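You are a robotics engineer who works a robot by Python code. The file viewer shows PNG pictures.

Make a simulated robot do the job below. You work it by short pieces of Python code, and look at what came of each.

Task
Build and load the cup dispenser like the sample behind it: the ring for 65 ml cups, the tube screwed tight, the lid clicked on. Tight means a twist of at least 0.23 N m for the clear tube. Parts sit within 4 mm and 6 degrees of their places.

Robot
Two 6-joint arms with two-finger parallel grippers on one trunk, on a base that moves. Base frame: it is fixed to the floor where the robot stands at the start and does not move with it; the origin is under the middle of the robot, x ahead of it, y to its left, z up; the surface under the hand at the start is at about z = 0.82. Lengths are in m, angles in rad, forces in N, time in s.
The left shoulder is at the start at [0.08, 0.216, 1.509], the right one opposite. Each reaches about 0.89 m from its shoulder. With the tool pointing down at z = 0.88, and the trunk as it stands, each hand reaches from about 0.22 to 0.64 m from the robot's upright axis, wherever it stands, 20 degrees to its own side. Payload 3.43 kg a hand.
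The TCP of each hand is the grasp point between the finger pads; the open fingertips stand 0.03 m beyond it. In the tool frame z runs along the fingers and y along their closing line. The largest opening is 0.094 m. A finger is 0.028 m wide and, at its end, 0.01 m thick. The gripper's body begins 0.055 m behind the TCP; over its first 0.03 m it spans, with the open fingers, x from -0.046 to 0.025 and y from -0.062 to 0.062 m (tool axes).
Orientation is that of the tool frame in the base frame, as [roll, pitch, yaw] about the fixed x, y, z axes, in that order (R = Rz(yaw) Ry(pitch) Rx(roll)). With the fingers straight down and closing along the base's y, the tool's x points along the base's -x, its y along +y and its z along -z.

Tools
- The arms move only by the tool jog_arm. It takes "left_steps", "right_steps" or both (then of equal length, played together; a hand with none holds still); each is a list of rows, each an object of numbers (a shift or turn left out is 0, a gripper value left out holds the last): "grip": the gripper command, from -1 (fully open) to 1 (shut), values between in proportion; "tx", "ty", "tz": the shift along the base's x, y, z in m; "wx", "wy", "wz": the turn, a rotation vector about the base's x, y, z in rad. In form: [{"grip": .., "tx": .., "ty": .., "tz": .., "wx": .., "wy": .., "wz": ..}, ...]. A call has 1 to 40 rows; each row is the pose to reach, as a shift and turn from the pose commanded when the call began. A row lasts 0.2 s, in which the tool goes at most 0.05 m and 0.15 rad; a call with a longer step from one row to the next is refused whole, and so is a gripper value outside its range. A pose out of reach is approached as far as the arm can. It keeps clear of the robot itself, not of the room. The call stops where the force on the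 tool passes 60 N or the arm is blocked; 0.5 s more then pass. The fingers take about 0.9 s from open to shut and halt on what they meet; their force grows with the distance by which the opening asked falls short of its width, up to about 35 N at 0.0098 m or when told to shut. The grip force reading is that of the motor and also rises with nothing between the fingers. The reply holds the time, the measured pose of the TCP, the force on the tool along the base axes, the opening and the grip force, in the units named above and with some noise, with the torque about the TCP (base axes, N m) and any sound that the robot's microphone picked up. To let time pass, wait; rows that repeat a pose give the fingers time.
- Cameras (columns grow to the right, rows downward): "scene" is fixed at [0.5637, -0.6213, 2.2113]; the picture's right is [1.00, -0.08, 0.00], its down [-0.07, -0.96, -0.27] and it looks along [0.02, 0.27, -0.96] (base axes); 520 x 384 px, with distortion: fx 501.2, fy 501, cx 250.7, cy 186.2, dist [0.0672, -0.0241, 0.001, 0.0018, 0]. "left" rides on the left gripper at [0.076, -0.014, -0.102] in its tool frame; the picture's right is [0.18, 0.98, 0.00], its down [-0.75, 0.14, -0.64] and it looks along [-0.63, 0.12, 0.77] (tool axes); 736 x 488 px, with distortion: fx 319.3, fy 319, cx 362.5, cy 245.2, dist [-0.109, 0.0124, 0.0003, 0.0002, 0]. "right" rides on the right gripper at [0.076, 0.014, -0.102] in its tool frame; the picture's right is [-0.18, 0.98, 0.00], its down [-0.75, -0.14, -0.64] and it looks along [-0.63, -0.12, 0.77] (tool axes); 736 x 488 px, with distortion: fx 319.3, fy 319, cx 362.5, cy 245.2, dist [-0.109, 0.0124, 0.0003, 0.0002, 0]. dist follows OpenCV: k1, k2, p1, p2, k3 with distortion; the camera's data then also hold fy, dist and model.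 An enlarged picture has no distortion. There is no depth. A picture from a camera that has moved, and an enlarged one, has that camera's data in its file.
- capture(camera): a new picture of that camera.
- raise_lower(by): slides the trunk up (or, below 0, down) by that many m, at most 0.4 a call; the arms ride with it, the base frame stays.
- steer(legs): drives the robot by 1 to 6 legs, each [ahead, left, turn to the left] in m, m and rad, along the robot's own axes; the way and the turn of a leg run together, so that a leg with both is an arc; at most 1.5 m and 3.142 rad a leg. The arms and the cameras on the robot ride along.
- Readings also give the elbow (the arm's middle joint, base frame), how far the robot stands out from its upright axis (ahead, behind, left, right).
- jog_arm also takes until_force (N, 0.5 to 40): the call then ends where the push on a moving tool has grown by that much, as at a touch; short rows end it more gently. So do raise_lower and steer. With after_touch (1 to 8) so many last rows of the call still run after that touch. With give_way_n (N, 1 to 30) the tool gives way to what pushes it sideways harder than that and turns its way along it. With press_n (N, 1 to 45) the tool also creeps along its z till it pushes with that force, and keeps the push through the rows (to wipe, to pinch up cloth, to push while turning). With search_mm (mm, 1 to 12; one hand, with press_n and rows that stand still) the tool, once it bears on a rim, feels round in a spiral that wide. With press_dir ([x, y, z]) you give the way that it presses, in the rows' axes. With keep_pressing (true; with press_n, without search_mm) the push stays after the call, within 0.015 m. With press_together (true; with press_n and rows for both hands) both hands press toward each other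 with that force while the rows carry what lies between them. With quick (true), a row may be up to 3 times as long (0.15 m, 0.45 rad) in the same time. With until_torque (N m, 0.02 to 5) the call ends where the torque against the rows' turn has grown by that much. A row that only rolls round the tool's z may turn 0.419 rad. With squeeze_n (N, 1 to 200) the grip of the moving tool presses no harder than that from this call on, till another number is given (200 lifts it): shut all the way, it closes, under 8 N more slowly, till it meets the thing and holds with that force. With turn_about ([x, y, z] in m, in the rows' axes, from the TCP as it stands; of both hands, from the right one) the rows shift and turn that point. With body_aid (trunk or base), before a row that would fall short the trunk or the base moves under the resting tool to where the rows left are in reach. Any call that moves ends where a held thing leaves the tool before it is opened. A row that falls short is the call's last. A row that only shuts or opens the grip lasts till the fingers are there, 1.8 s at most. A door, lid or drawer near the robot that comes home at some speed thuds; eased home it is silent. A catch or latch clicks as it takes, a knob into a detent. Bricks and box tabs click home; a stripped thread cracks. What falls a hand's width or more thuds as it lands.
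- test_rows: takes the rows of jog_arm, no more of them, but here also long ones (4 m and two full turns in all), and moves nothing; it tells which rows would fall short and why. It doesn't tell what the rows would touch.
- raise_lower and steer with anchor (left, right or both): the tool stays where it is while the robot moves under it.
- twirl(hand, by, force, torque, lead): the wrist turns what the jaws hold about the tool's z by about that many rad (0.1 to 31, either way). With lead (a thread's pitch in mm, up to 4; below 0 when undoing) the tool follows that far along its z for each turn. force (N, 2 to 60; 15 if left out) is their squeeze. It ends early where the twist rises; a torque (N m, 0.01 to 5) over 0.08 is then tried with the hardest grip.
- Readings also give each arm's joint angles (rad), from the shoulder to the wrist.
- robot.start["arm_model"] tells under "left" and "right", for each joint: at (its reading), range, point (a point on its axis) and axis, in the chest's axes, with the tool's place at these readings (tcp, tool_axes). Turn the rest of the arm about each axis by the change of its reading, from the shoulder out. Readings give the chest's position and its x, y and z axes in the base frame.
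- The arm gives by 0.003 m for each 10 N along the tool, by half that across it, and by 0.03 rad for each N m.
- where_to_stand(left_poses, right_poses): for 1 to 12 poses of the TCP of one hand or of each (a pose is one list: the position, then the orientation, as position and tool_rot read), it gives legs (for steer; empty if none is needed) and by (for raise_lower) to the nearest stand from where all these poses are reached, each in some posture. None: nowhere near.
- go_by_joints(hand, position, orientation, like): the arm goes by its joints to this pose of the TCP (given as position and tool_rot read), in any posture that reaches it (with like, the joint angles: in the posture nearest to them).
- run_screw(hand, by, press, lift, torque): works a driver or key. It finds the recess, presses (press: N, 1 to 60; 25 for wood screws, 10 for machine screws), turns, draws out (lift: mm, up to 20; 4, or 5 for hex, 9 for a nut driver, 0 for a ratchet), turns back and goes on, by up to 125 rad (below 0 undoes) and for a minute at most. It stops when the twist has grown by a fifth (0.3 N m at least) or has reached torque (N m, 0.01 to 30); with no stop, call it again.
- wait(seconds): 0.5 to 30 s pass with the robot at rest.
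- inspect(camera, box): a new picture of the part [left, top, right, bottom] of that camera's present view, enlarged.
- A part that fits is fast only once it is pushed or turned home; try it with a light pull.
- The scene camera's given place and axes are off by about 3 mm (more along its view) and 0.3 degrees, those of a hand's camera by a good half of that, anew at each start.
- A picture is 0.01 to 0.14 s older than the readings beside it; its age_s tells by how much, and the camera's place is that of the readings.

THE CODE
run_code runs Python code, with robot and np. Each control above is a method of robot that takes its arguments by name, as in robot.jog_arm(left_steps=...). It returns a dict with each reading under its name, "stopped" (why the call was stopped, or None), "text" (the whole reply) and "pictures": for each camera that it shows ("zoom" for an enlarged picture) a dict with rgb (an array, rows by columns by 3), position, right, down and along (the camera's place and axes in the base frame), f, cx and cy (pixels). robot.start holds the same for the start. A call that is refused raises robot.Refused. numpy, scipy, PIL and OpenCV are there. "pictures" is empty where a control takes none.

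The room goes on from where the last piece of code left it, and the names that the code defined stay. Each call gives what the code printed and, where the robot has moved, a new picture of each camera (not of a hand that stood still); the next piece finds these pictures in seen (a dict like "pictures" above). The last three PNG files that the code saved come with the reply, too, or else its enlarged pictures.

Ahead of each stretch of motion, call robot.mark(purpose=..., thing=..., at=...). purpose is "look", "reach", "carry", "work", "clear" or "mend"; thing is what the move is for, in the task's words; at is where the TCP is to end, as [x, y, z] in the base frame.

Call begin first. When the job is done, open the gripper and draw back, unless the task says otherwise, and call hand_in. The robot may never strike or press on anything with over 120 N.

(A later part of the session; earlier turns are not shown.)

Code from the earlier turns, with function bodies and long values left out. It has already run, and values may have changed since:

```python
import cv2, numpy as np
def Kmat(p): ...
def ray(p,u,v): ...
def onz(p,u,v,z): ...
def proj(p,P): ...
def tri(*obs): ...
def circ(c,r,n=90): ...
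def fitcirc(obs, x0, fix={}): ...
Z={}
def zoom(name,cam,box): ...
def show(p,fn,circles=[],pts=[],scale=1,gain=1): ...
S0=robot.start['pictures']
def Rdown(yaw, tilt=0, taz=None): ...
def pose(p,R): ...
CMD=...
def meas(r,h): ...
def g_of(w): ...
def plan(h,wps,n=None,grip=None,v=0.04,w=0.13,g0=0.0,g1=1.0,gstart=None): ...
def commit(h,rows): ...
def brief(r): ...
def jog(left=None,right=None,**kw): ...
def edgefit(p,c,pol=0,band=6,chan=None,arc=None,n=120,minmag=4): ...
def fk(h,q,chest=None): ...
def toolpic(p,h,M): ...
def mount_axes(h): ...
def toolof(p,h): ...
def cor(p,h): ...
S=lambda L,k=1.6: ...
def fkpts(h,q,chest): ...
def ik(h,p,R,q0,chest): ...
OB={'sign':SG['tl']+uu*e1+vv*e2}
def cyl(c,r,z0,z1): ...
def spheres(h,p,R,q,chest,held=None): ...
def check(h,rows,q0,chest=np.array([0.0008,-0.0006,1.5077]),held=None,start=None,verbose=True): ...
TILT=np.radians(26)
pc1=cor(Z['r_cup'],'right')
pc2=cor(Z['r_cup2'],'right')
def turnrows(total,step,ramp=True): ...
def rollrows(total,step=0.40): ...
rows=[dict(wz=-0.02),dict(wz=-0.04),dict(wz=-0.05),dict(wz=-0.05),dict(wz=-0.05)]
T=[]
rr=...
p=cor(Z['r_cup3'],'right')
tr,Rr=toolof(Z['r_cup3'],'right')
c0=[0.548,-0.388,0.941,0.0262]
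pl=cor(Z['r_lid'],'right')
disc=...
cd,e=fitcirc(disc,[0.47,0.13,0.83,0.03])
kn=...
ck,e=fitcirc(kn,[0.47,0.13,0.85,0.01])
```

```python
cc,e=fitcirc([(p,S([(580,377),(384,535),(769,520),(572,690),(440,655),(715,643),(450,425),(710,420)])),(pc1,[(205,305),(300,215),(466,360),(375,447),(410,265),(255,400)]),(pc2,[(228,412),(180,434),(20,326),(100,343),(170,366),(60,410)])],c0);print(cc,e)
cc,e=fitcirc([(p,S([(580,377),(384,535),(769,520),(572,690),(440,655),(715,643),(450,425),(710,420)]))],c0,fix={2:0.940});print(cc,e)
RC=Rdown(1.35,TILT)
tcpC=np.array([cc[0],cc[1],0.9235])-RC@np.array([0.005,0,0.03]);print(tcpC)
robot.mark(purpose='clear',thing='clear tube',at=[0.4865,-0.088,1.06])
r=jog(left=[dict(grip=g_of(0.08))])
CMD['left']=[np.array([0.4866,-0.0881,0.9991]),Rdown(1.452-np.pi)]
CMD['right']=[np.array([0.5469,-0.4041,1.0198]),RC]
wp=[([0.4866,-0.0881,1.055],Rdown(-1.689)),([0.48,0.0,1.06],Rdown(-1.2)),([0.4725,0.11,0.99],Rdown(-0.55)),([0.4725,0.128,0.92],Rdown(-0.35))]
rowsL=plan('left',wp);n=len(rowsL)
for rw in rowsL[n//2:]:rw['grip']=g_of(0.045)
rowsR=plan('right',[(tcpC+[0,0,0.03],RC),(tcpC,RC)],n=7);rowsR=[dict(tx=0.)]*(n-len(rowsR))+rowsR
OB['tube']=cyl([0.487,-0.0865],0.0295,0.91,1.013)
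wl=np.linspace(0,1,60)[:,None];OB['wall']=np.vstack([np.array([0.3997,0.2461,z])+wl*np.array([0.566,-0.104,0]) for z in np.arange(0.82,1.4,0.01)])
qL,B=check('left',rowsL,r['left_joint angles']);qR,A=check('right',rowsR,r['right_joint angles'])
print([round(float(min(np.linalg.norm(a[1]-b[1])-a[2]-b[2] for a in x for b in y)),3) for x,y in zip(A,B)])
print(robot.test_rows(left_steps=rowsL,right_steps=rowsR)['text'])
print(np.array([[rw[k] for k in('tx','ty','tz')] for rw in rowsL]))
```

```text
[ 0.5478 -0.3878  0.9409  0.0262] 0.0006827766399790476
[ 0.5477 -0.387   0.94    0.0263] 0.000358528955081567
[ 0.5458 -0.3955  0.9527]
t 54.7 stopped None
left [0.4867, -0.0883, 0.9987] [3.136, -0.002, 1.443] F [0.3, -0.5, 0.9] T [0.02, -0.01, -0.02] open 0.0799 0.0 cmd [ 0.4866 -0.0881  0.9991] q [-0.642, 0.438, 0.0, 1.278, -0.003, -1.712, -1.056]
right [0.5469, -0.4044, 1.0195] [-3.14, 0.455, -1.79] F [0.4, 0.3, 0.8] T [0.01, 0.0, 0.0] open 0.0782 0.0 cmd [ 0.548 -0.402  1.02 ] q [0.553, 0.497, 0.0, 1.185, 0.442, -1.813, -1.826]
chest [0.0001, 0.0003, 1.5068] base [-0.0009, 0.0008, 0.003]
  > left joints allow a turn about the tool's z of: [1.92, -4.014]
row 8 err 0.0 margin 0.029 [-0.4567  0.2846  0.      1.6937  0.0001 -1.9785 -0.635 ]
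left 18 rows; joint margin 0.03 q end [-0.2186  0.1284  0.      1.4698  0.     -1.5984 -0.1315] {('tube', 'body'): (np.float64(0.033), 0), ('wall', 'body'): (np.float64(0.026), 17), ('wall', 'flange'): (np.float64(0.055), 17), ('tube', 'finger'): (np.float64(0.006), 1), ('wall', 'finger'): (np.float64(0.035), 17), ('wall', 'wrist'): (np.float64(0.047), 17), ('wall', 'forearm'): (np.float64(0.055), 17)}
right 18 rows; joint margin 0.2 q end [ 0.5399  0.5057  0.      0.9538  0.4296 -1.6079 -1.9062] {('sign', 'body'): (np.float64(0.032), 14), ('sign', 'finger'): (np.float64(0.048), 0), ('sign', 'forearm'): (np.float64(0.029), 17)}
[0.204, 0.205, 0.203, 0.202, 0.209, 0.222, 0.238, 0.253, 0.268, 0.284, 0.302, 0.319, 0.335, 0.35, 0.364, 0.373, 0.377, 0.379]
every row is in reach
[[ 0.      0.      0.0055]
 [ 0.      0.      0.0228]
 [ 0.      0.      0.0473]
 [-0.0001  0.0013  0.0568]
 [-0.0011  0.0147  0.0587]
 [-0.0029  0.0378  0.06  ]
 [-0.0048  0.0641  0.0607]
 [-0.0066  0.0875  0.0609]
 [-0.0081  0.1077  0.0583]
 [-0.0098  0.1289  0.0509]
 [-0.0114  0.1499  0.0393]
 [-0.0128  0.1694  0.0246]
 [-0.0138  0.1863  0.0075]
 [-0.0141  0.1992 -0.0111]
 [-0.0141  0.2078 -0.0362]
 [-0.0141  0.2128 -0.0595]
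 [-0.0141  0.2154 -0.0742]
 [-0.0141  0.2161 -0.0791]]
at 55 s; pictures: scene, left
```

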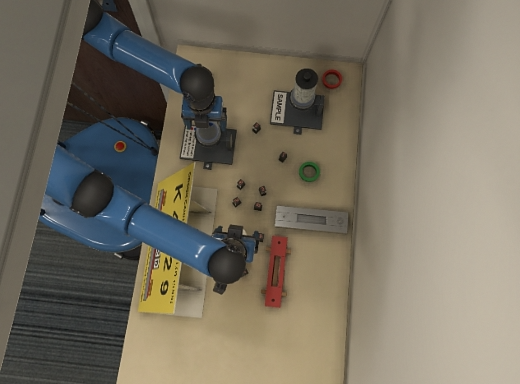

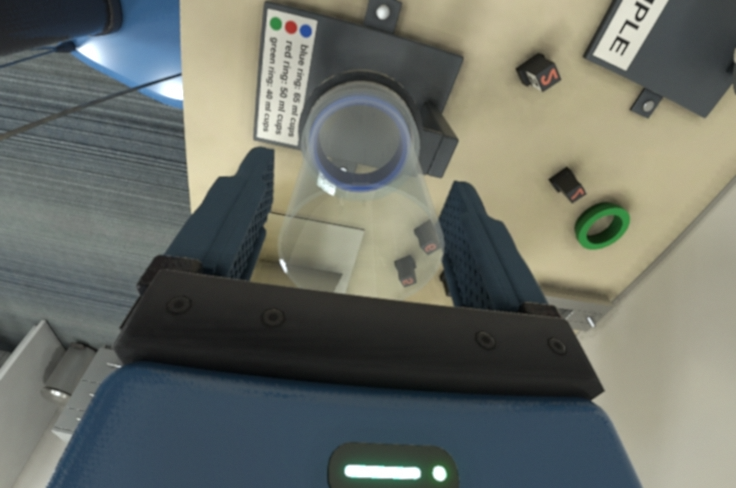

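```python
zoom('l_t10','left',[240,70,480,300]);p10=cor(Z['l_t10'],'left');t10,R10=toolof(Z['l_t10'],'left');print(t10)
show(p10,'a.png',circles=[[0.487,-0.087,1.0125,0.0293],[0.487,-0.087,0.9233,0.0293]],gain=1.2,scale=1.6)
wp=[([0.4866,-0.0881,1.053],Rdown(-1.689)),([0.483,0.0,1.048],Rdown(-1.25)),([0.4725,0.11,0.985],Rdown(-0.55)),([0.4725,0.128,0.92],Rdown(-0.35))]
rowsL=plan('left',wp);n=len(rowsL)
for rw in rowsL[n//2:]:rw['grip']=g_of(0.045)
rowsR=plan('right',[(tcpC+[0,0,0.03],RC),(tcpC,RC)],n=7);rowsR=[dict(tx=0.)]*(n-len(rowsR))+rowsR
robot.mark(purpose='reach',thing='stack of cups',at=list(map(float,tcpC)))
r=jog(left=rowsL,right=rowsR)
zoom('r_cup4','right',[240,20,480,280]);p=cor(Z['r_cup4'],'right');tr,Rr=toolof(Z['r_cup4'],'right');print(tr)
Q=tr+Rr@np.array([0.005,0,0.03])
show(p,'b.png',circles=[[Q[0],Q[1],0.9405,0.026]],gain=1.3,scale=1.6)
```

```text
[ 0.4873 -0.0883  0.9999]
t 58.8 stopped None
left [0.4735, 0.1278, 0.9188] [3.135, -0.003, 2.777] F [-0.6, 0.0, 0.9] T [0.0, 0.01, -0.02] open 0.0451 0.2 cmd [0.4725 0.128  0.92  ] q [-0.223, 0.134, 0.0, 1.463, -0.007, -1.6, -0.141]
right [0.5453, -0.3945, 0.9521] [-3.14, 0.455, -1.79] F [0.2, 0.2, 0.5] T [-0.01, 0.01, 0.03] open 0.0782 0.2 cmd [ 0.5458 -0.3955  0.9527] q [0.539, 0.504, 0.0, 0.958, 0.431, -1.611, -1.908]
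chest [-0.0, 0.0005, 1.5068] base [-0.0009, 0.0008, 0.003]
  > left joints allow a turn about the tool's z of: [2.793, -3.142]
  > right joints allow a turn about the tool's z of: [4.887, -1.047]
[ 0.5457 -0.395   0.9521]
at 59 s; pictures: scene, right, left, a.png, b.png
```

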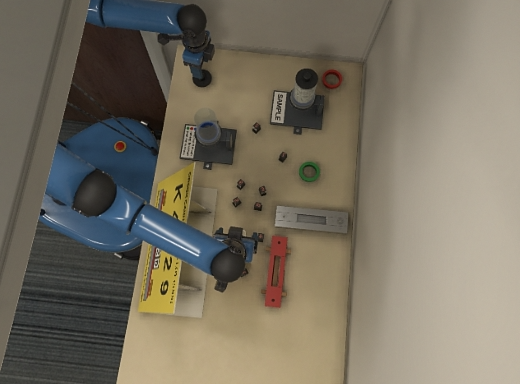

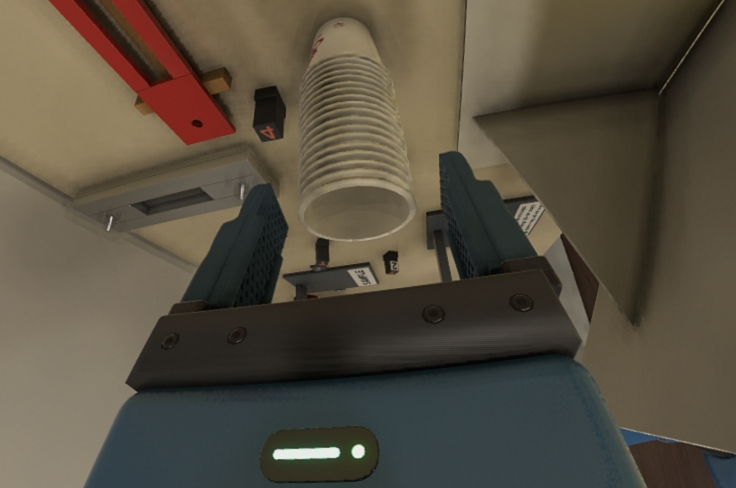

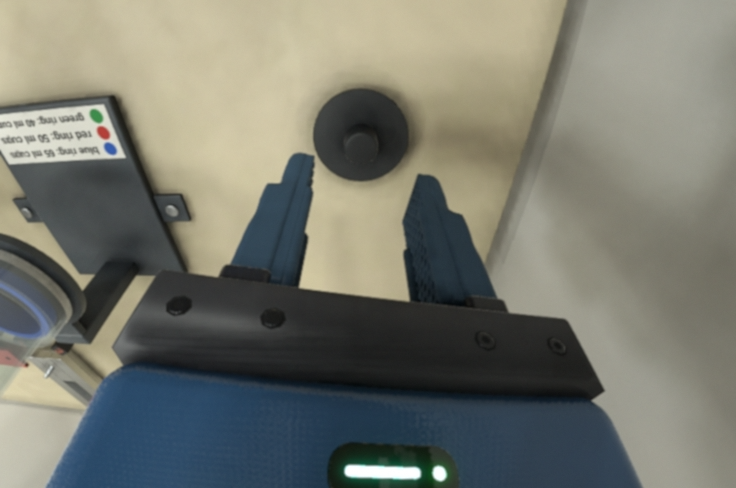

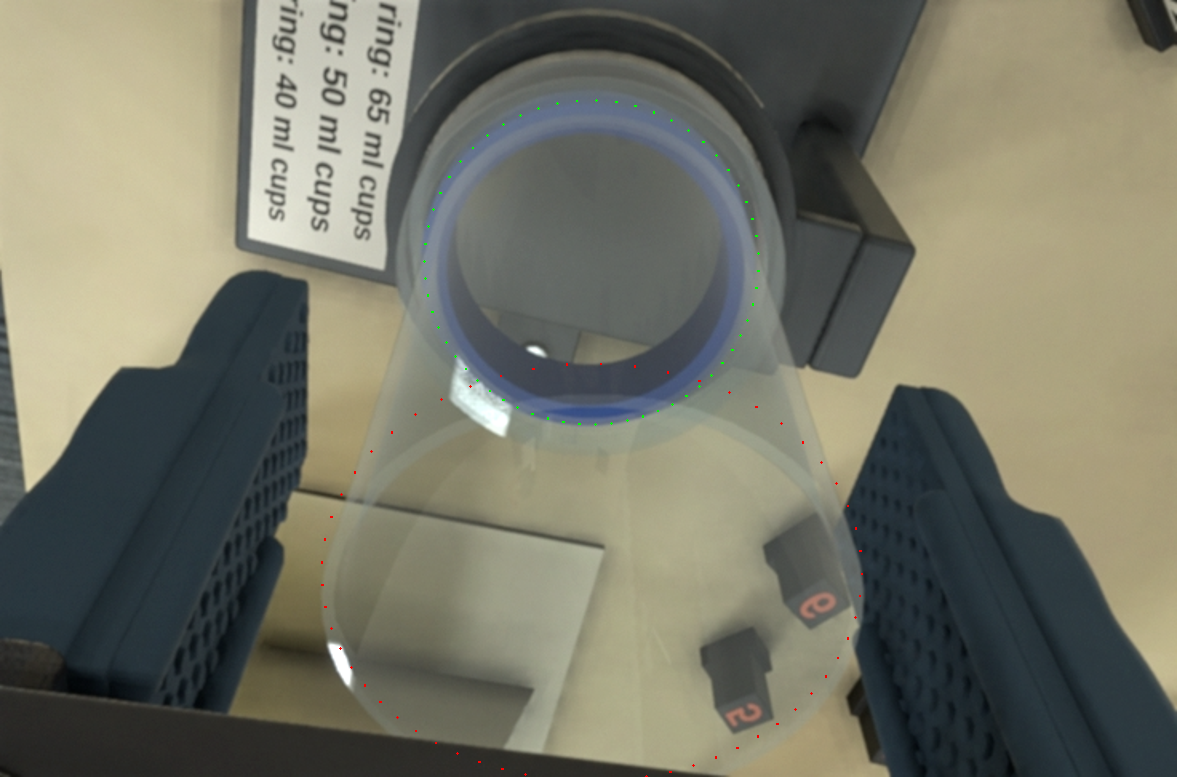

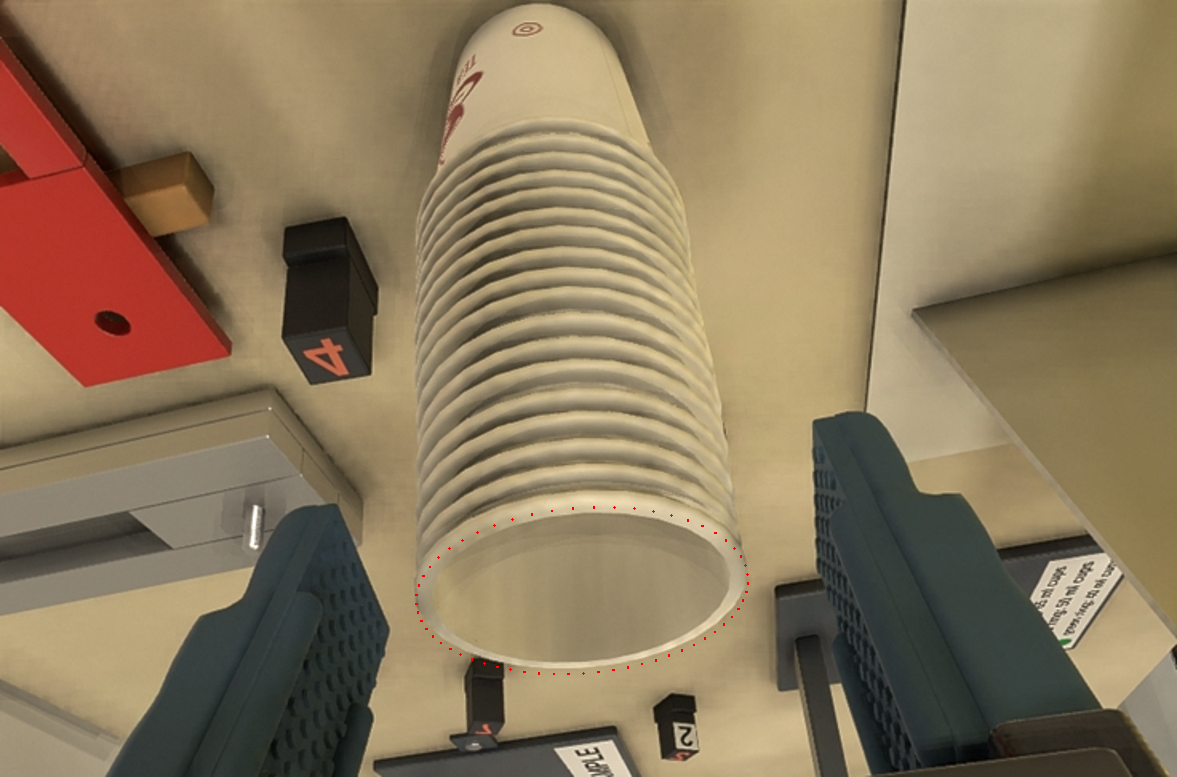

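```python
tp=S([(595,395),(322,600),(864,615),(380,735),(800,738),(450,428),(740,434)])
for rr_ in(0.0293,0.030):print('tube top',fitcirc([(p10,tp)],[0.487,-0.087,1.0125,0.0293],fix={3:rr_}))
print('tube top',fitcirc([(p10,tp),(cor(Z['l_t9'],'left'),S([(595,379),(322,590),(869,600),(380,725),(800,735)]))],[0.487,-0.087,1.0125,0.0293]))
r=jog(right=[dict(grip=1.0)],squeeze_n=9)
CMD['right']=[np.array([0.5456,-0.3948,0.9522]),RC]
qrel=np.array([0.005,0,0.03])
def tcp_for(xy,dz,al): return (np.array([xy[0],xy[1],0.9235+dz])-Rdown(al,TILT)@qrel,Rdown(al,TILT))
held=[(list(qrel+RC.T@np.array([0,0,-d])),rr_) for d,rr_ in[(-0.01,0.027),(0.01,0.027),(0.03,0.027),(0.05,0.027),(0.07,0.024),(0.085,0.021)]]
wp=[tcp_for([0.5477,-0.387],0.035,1.35),tcp_for([0.57,-0.35],0.13,1.1),tcp_for([0.565,-0.22],0.20,0.6),tcp_for([0.487,-0.0865],0.208,0.3)]
rowsR=plan('right',wp)
qR,A=check('right',rowsR,r['right_joint angles'],held=held);_,B=check('left',[{}],r['left_joint angles'],verbose=False)
print([round(float(min(np.linalg.norm(a[1]-b[1])-a[2]-b[2] for a in x for b in B[0])),3) for x in A])
print(robot.test_rows(right_steps=rowsR)['text'])
```

```text
tube top (array([ 0.4871, -0.0888,  1.0156,  0.0293]), 0.00021594234784728754)
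tube top (array([ 0.4872, -0.0906,  1.0137,  0.03  ]), 0.00022110138004840743)
tube top (array([ 0.4869, -0.0873,  1.0176,  0.0289]), 0.0003917142945349124)
t 61.1 stopped None
left [0.4736, 0.1276, 0.9188] [3.135, -0.003, 2.777] F [0.3, 0.3, -0.5] T [-0.02, 0.04, -0.01] open 0.0451 0.1 cmd [0.4725 0.128  0.92  ] q [-0.223, 0.134, 0.0, 1.464, -0.007, -1.6, -0.141]
right [0.5466, -0.3959, 0.9532] [3.141, 0.455, -1.792] F [-0.7, -0.2, -0.2] T [0.01, 0.0, -0.01] open 0.0511 8.3 cmd [ 0.5458 -0.3955  0.9527] q [0.541, 0.506, 0.0, 0.96, 0.431, -1.614, -1.906]
chest [0.0003, 0.0003, 1.5068] base [-0.0009, 0.0008, 0.003]
  > right joints allow a turn about the tool's z of: [4.887, -1.047]
right 15 rows; joint margin 0.11 q end [-0.3113  0.1021  0.      2.2352 -0.0051 -1.8839  0.0086] {('sign', 'body'): (np.float64(0.032), 1), ('sign', 'finger'): (np.float64(0.051), 3), ('sign', 'forearm'): (np.float64(0.032), 0), ('tube', 'held'): (np.float64(0.015), 12)}
[0.378, 0.376, 0.374, 0.368, 0.358, 0.346, 0.318, 0.284, 0.248, 0.213, 0.177, 0.141, 0.114, 0.098, 0.093]
every row is in reach
at 61 s; pictures: scene, right
```

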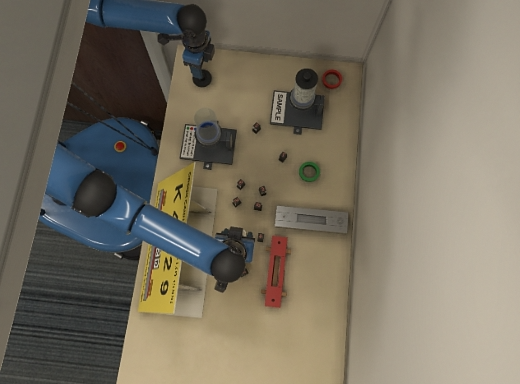

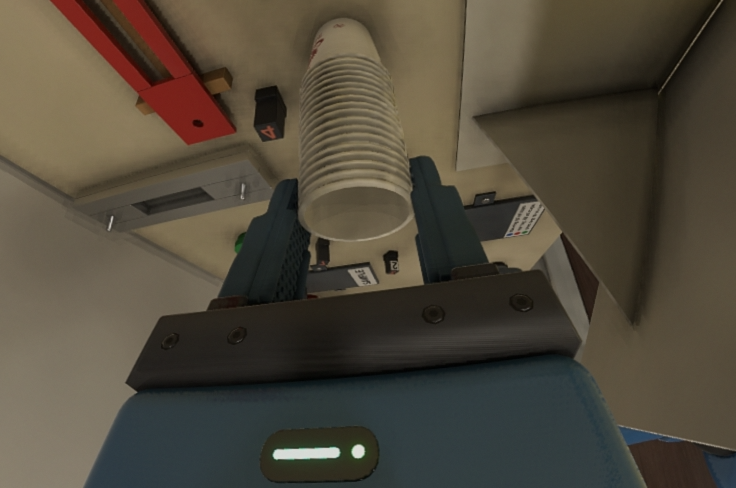

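```python
robot.mark(purpose='carry',thing='stack of cups',at=list(map(float,tcp_for([0.487,-0.0865],0.105,0.3)[0])))
r=jog(right=plan('right',[tcp_for([0.5477,-0.387],0.04,1.35)],n=3))
zoom('r_cup5','right',[240,0,480,260]);show(Z['r_cup5'],'a.png',gain=1.3,scale=1.3)
```

```text
t 62.1 stopped None
left [0.4735, 0.1277, 0.9188] [3.135, -0.003, 2.777] F [-0.3, 0.0, 0.1] T [0.01, -0.02, -0.01] open 0.0451 0.1 cmd [0.4725 0.128  0.92  ] q [-0.223, 0.134, 0.0, 1.463, -0.007, -1.6, -0.141]
right [0.5463, -0.3968, 0.9948] [3.141, 0.455, -1.792] F [-0.1, 0.0, -0.7] T [-0.02, 0.03, -0.02] open 0.0514 7.9 cmd [ 0.5458 -0.3954  0.9927] q [0.543, 0.487, 0.0, 1.122, 0.436, -1.744, -1.847]
chest [0.0001, 0.0004, 1.5068] base [-0.0009, 0.0008, 0.003]
  > right joints allow a turn about the tool's z of: [4.712, -1.047]
at 62 s; pictures: scene, right, a.png
```

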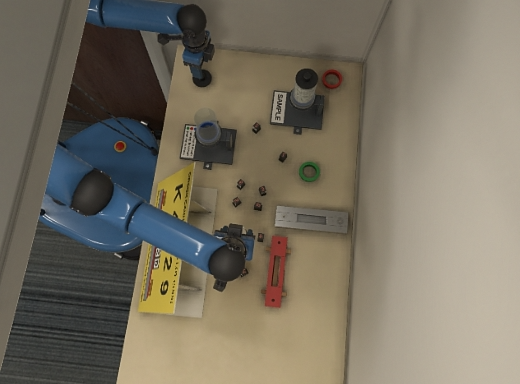

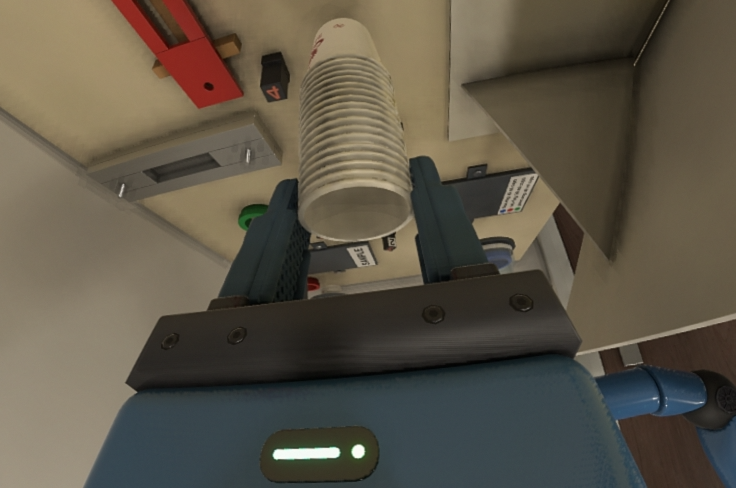

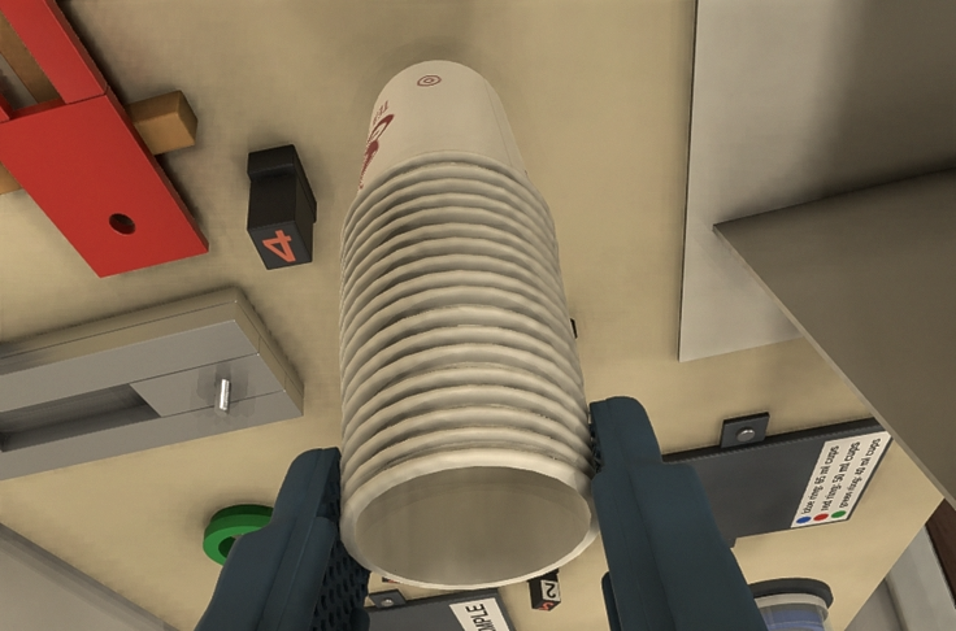

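```python
wp=[tcp_for([0.57,-0.35],0.13,1.1),tcp_for([0.565,-0.22],0.202,0.6),tcp_for([0.487,-0.0865],0.209,0.3)]
rowsR=plan('right',wp,v=0.035,w=0.11)
qR,A=check('right',rowsR,r['right_joint angles'],held=held)
tt=robot.test_rows(right_steps=rowsR)['text'];print(tt)
if 'every row' in tt:
    r=jog(right=rowsR)
    zoom('r_cup6','right',[250,0,430,130]);p=cor(Z['r_cup6'],'right');tr,Rr=toolof(Z['r_cup6'],'right');print(tr)
    Q=tr+Rr@qrel;print(Q)
    show(p,'a.png',circles=[[0.487,-0.0865,1.0145,0.0293],[0.487,-0.0865,0.9233,0.0293]],gain=1.5,scale=1.6)
```

```text
right 15 rows; joint margin 0.11 q end [-0.3113  0.1039  0.      2.2367 -0.0051 -1.8873  0.0086] {('sign', 'body'): (np.float64(0.035), 0), ('sign', 'finger'): (np.float64(0.052), 1), ('sign', 'forearm'): (np.float64(0.056), 0), ('tube', 'held'): (np.float64(0.017), 12)}
every row is in reach
t 65.5 stopped None
left [0.4733, 0.1277, 0.919] [3.135, -0.003, 2.777] F [-0.2, 0.0, -0.3] T [0.01, -0.02, -0.01] open 0.0451 0.1 cmd [0.4725 0.128  0.92  ] q [-0.223, 0.134, 0.0, 1.464, -0.007, -1.6, -0.141]
right [0.4784, -0.0905, 1.1641] [-3.137, 0.456, -2.84] F [0.2, -1.2, 0.0] T [0.03, 0.0, -0.02] open 0.0514 7.6 cmd [ 0.4787 -0.0891  1.1617] q [-0.304, 0.112, 0.0, 2.243, -0.005, -1.897, 0.002]
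chest [-0.0002, 0.0004, 1.5068] base [-0.0009, 0.0008, 0.003]
  > right joints allow a turn about the tool's z of: [2.967, -2.967]
[ 0.479  -0.091   1.1647]
[ 0.4875 -0.0885  1.1356]
at 66 s; pictures: scene, right, a.png
```

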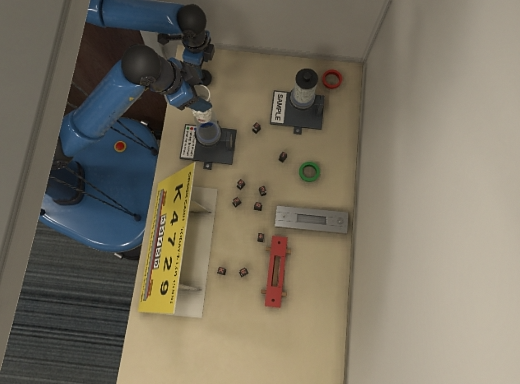

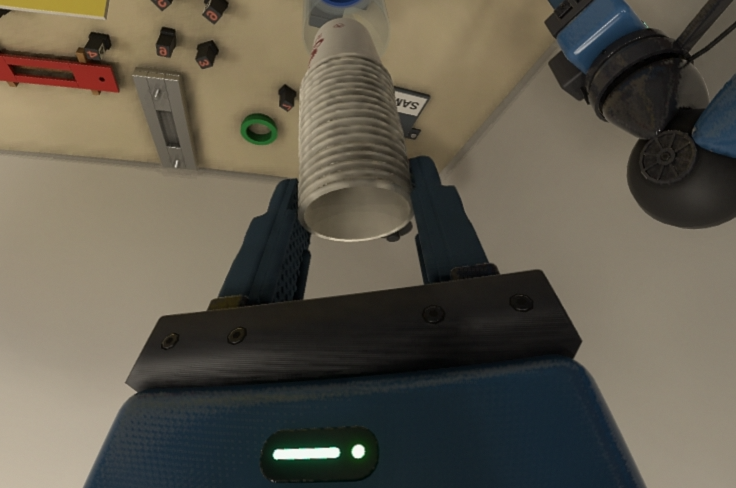

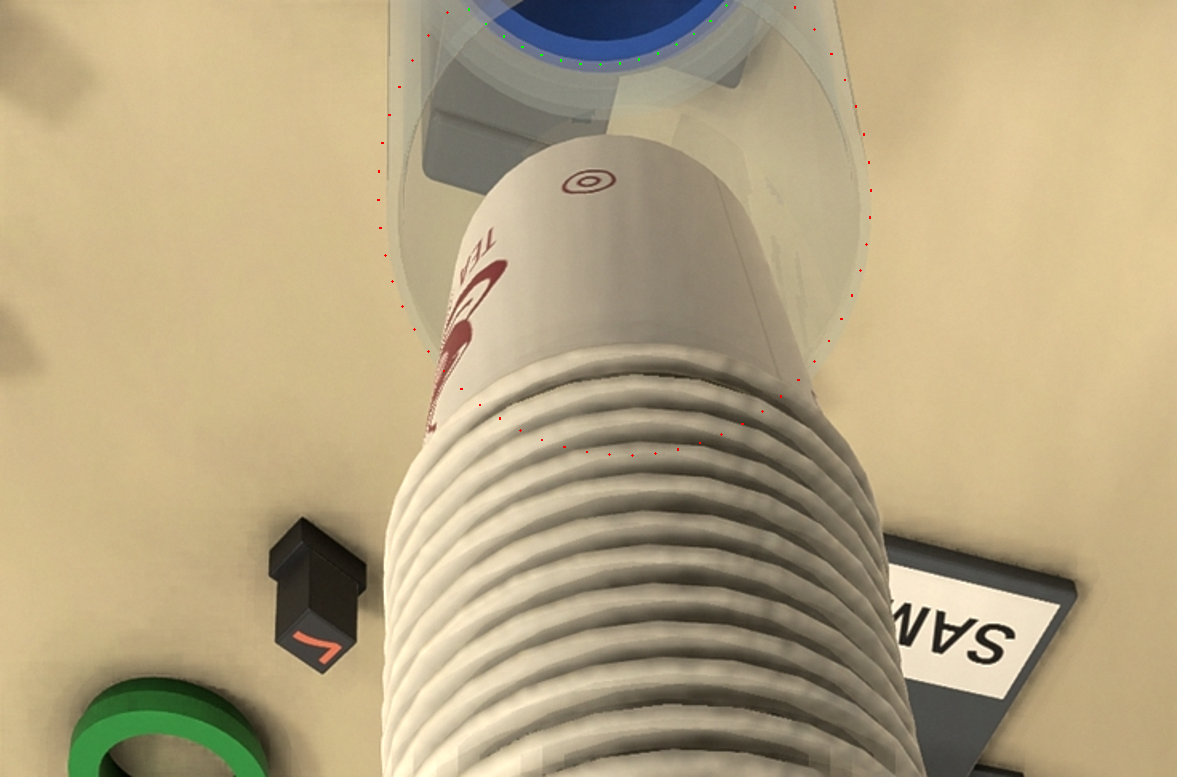

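```python
tp=S([(386,190),(871,200),(405,305),(850,300),(815,367),(435,357),(402,95),(845,90)])
ti=S([(400,195),(860,205),(425,85),(820,85),(470,25),(760,20),(420,305),(835,305)])
for z in(1.013,1.0145,1.016):
    print(z,fitcirc([(p,tp)],[0.487,-0.0865,z,0.0293],fix={2:z}),fitcirc([(p,ti)],[0.487,-0.0865,z,0.0275],fix={2:z}))
rg=edgefit(p,[0.487,-0.0865,0.9233,0.0248],chan=[-.3,0,1],band=8,arc=(-30,60),pol=1,minmag=2);print('ring',fitcirc([(p,rg)],[0.487,-0.0865,0.9233,0.0248],fix={2:.9233,3:.0248}),len(rg))
dz=tr[2]-0.9526
bt=S([(615,135),(540,152),(690,157),(478,205),(745,205)])
print('stack foot',fitcirc([(p,bt)],[0.487,-0.0865,0.82+dz,0.018],fix={2:0.82+dz}))
lr=S([(635,344),(540,358),(730,363),(460,408),(810,405)])
print('low rim',fitcirc([(p,lr)],[0.487,-0.0865,0.864+dz,0.026],fix={2:0.8635+dz,3:0.0257}))
zoom('r_cup7','right',[270,120,450,260]);p7=cor(Z['r_cup7'],'right')
show(p7,'a.png',circles=[[Q[0],Q[1],0.9395+dz,0.0257]],gain=1.5,scale=1.6)
zoom('s_ins','scene',[175,80,245,150]);show(Z['s_ins'],'b.png',gain=1.4,scale=1.8)
```

```text
1.013 (array([ 0.4885, -0.086 ,  1.013 ,  0.0292]), 0.0001759388856570945) (array([ 0.4887, -0.0861,  1.013 ,  0.0275]), 0.0003824728023855076)
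1.0145 (array([ 0.4876, -0.0862,  1.0145,  0.029 ]), 0.00017467365595762047) (array([ 0.4879, -0.0863,  1.0145,  0.0273]), 0.0003797223248933366)
1.016 (array([ 0.4867, -0.0863,  1.016 ,  0.0288]), 0.00017340842626912043) (array([ 0.487 , -0.0864,  1.016 ,  0.0271]), 0.0003769718474017192)
ring (array([ 0.4881, -0.0856,  0.9233,  0.0248]), 5.2417821434634854e-05) 69
stack foot (array([ 0.486 , -0.0892,  1.0321,  0.0187]), 4.516170126830226e-05)
low rim (array([ 0.4864, -0.0892,  1.0756,  0.0257]), 0.00016761787930257062)
at 66 s; pictures: a.png, b.png
```

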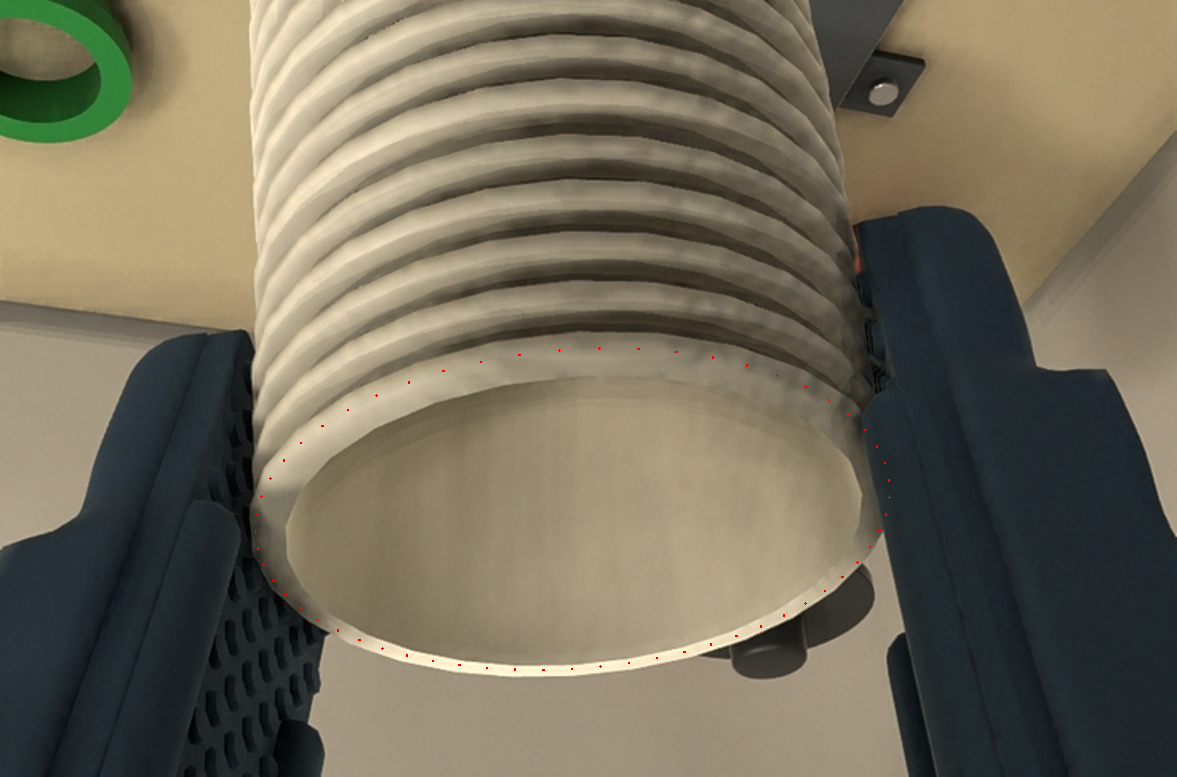

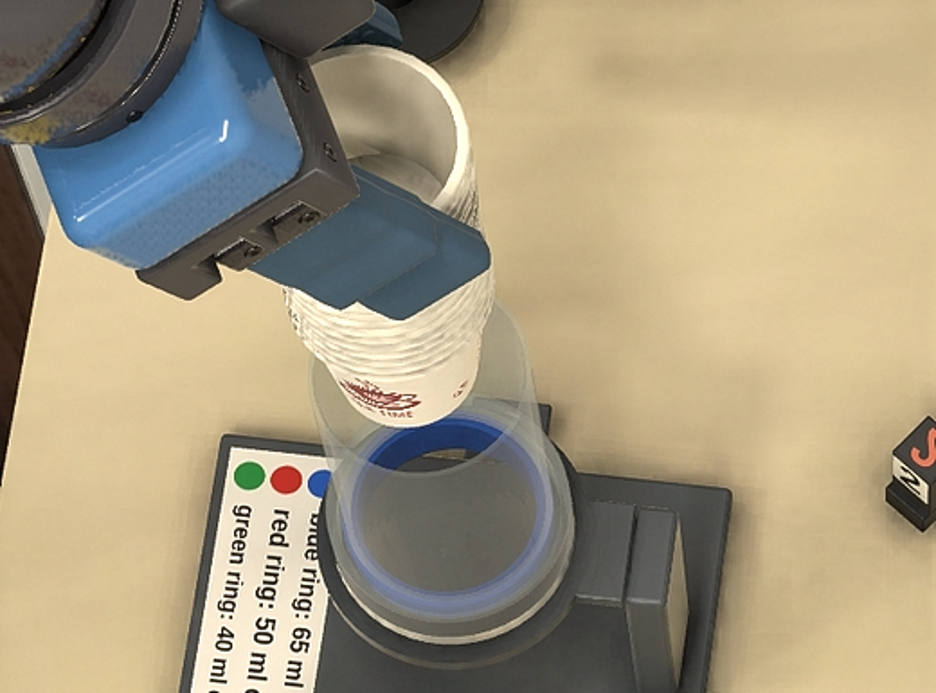

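```python
ps=Z['s_ins']
print(fitcirc([(ps,S([(309,372),(531,370),(420,476),(345,447),(500,445)],1.8))],[0.487,-0.087,1.0145,0.029],fix={2:1.0145}))
print(fitcirc([(ps,S([(410,427),(352,402),(465,397),(478,365)],1.8))],[0.487,-0.087,1.032,0.0187],fix={2:1.032,3:0.0187}))
b=CMD['right'][0].copy()
rows=plan('right',[(b+[0.0014,0.003,-0.015],None),(b+[0.0014,0.003,-0.05],None)],n=5)
r=jog(right=rows)
def cupcheck(tag):
    zoom(tag,'right',[250,0,430,130]);p=cor(Z[tag],'right');tr,Rr=toolof(Z[tag],'right');print(tr)
    lo=tr+Rr@lowrel;print('low rim',lo)
    show(p,'a.png',circles=[[lo[0],lo[1],1.0145,0.029],[lo[0],lo[1],lo[2],0.0257]],gain=1.5,scale=1.6)
    zoom(tag+'s','scene',[175,90,245,150]);show(Z[tag+'s'],'b.png',gain=1.3,scale=1.8)
    return p,lo
lowrel=Rr.T@(np.array([0.4864,-0.0892,1.0756])-tr)
p,lo=cupcheck('r_cup8')
```

```text
(array([ 0.4868, -0.0907,  1.0145,  0.0289]), 0.00032513837408974837)
(array([ 0.4844, -0.0943,  1.032 ,  0.0187]), 0.0003107951686925557)
t 67.0 stopped None
left [0.4735, 0.1278, 0.9188] [3.135, -0.003, 2.777] F [0.1, -0.2, -0.7] T [0.03, 0.03, -0.01] open 0.0451 0.2 cmd [0.4725 0.128  0.92  ] q [-0.223, 0.134, 0.0, 1.464, -0.007, -1.6, -0.141]
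right [0.481, -0.087, 1.1115] [-3.137, 0.456, -2.838] F [0.4, -0.7, -0.5] T [-0.02, -0.02, 0.03] open 0.0514 7.5 cmd [ 0.4801 -0.0861  1.1117] q [-0.314, 0.033, 0.0, 2.143, -0.009, -1.723, 0.009]
chest [0.0002, 0.0007, 1.5068] base [-0.0009, 0.0008, 0.003]
  > right joints allow a turn about the tool's z of: [2.967, -2.967]
[ 0.481  -0.0859  1.1123]
low rim [ 0.4879 -0.0841  1.0231]
at 67 s; pictures: scene, right, a.png, b.png
```

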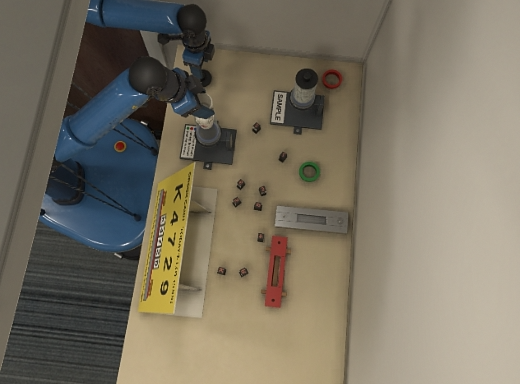

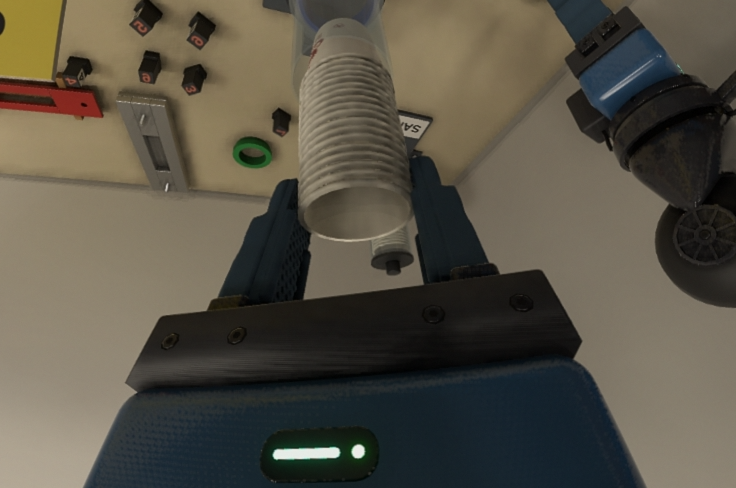

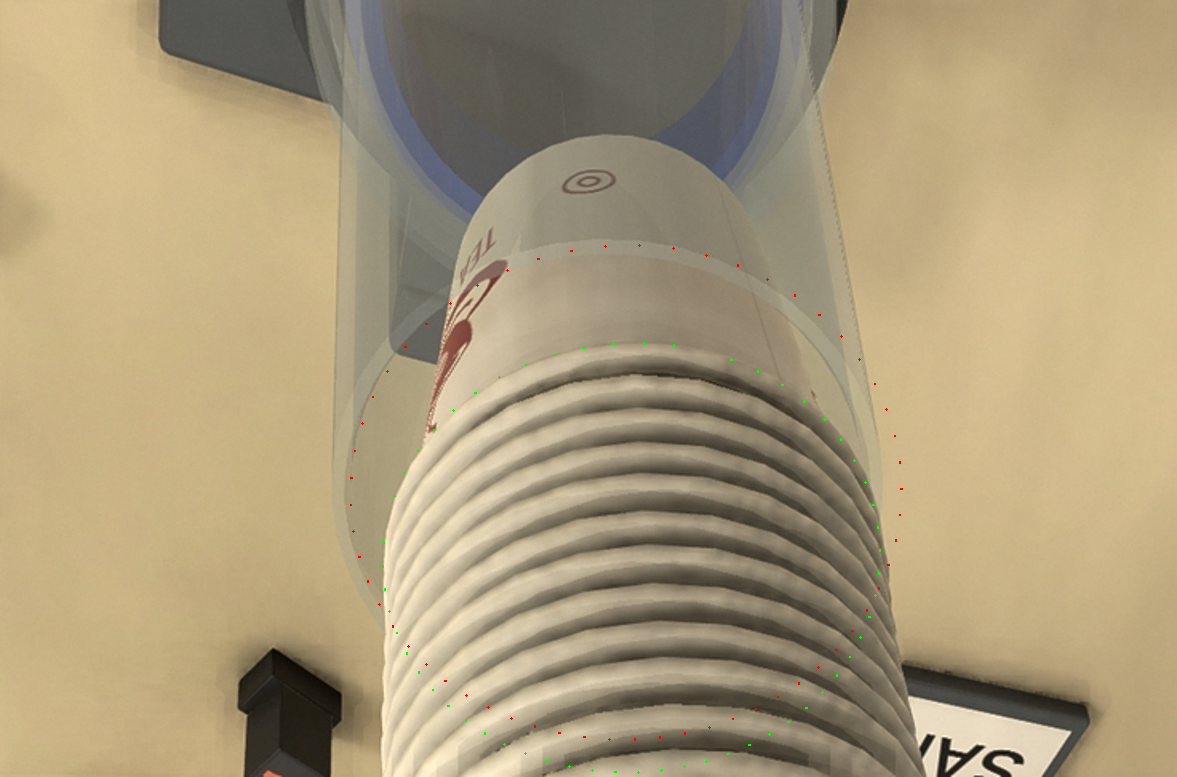

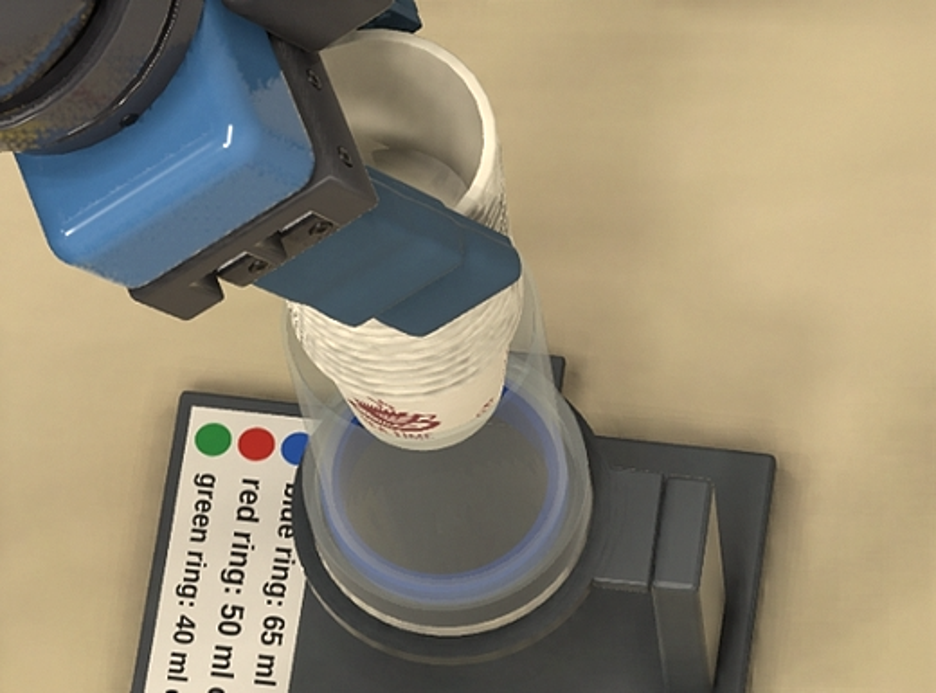

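```python
zs=[0.002,0.005,0.009,0.013,0.018,0.023,0.028,0.033,0.038,0.043,0.048,0.053,0.057,0.060]
rows=[dict(tx=0.0004*min(1,i/2),ty=-0.002*min(1,i/2),tz=-z) for i,z in enumerate(zs,1)]
r=jog(right=rows,until_force=4)
zoom('r_cup9','right',[230,0,490,250]);p=cor(Z['r_cup9'],'right');tr9,Rr9=toolof(Z['r_cup9'],'right');print(tr9)
lo=tr9+Rr9@lowrel
show(p,'a.png',circles=[[lo[0],lo[1],1.0145,0.029]],gain=1.5,scale=1.6)
```

```text
t 70.1 stopped None
left [0.4735, 0.1277, 0.9188] [3.135, -0.003, 2.777] F [-0.1, 0.3, -0.1] T [-0.05, -0.05, -0.01] open 0.0451 0.2 cmd [0.4725 0.128  0.92  ] q [-0.223, 0.134, 0.0, 1.464, -0.007, -1.6, -0.141]
right [0.4799, -0.0874, 1.0513] [-3.137, 0.456, -2.838] F [-0.2, -0.4, -0.1] T [0.0, 0.02, 0.01] open 0.0514 8.2 cmd [ 0.4805 -0.0881  1.0517] q [-0.312, -0.035, 0.0, 2.018, -0.007, -1.527, 0.009]
chest [0.0001, 0.0004, 1.5068] base [-0.0009, 0.0008, 0.003]
  > right joints allow a turn about the tool's z of: [2.967, -2.967]
[ 0.4805 -0.0868  1.0536]
at 70 s; pictures: scene, right, a.png
```

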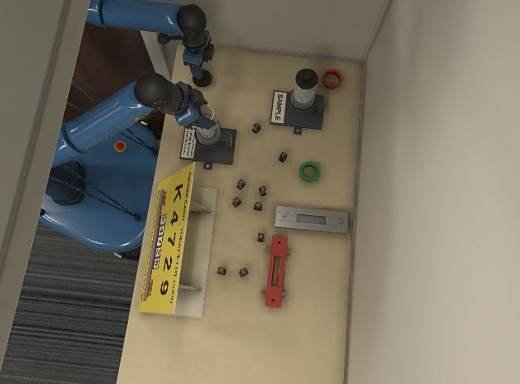

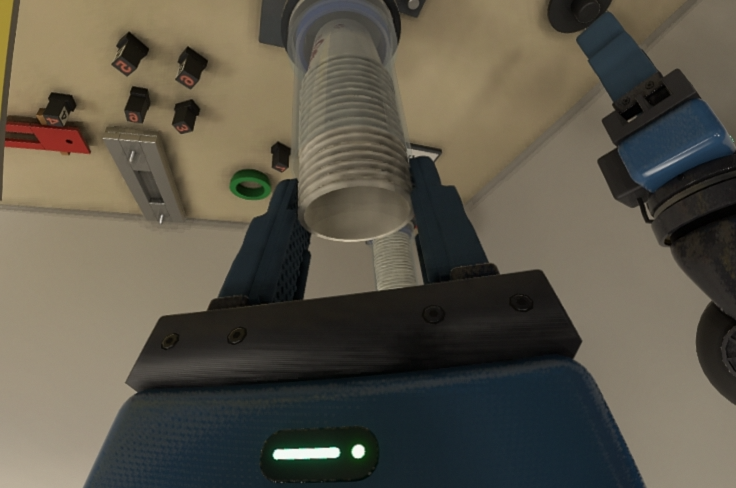

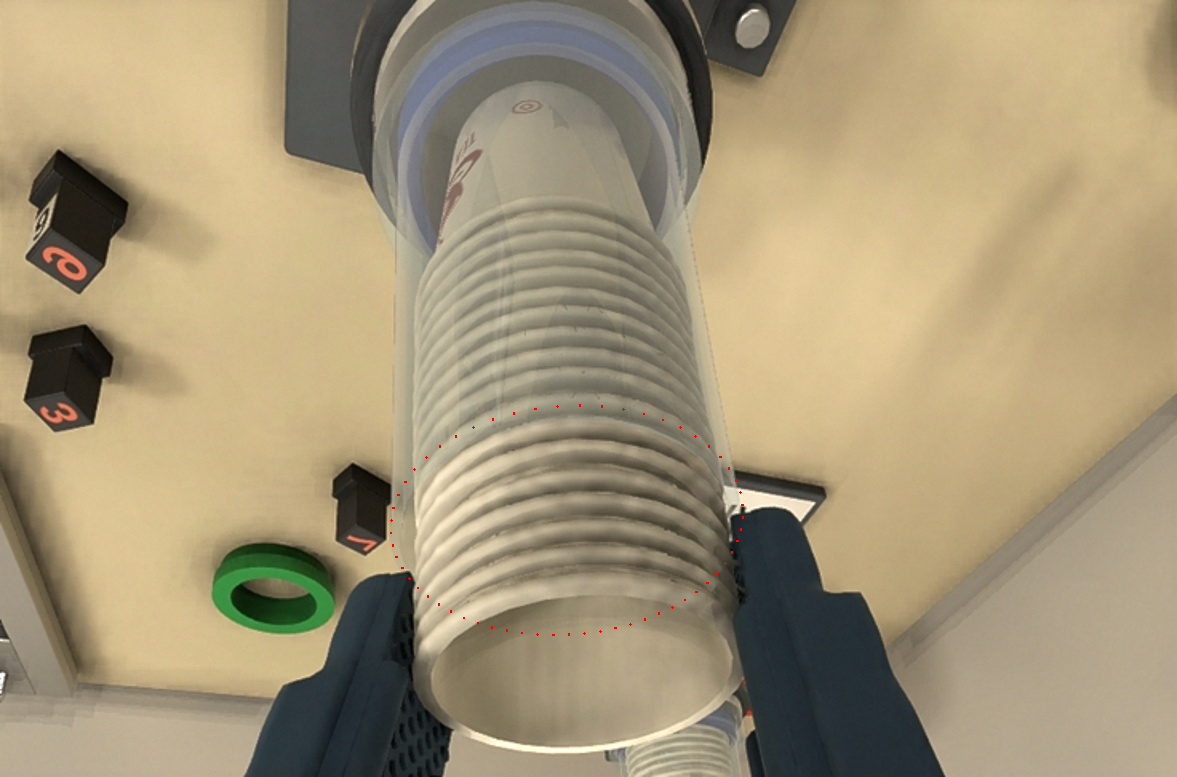

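```python
r=jog(right=[dict(tz=-0.0028),dict(tz=-0.0028,grip=g_of(0.066))])
zoom('r_cup10','right',[230,0,490,250]);p=cor(Z['r_cup10'],'right')
show(p,'a.png',circles=[[0.4875,-0.086,1.0145,0.029],[0.4875,-0.086,1.002,0.0257]],gain=1.5,scale=1.6)
```

```text
t 71.0 stopped None
left [0.4735, 0.1278, 0.9188] [3.135, -0.003, 2.777] F [-0.2, 0.2, -0.3] T [-0.01, 0.01, 0.03] open 0.0451 0.1 cmd [0.4725 0.128  0.92  ] q [-0.223, 0.134, 0.0, 1.464, -0.007, -1.6, -0.141]
right [0.4809, -0.0877, 1.0495] [-3.137, 0.456, -2.84] F [0.6, -0.1, 0.1] T [-0.02, 0.03, -0.02] open 0.0659 0.2 cmd [ 0.4805 -0.0881  1.0489] q [-0.311, -0.037, 0.0, 2.009, -0.005, -1.517, 0.007]
chest [0.0001, 0.0006, 1.5068] base [-0.0009, 0.0008, 0.003]
  > right joints allow a turn about the tool's z of: [2.967, -2.967]
at 71 s; pictures: scene, right, a.png
```

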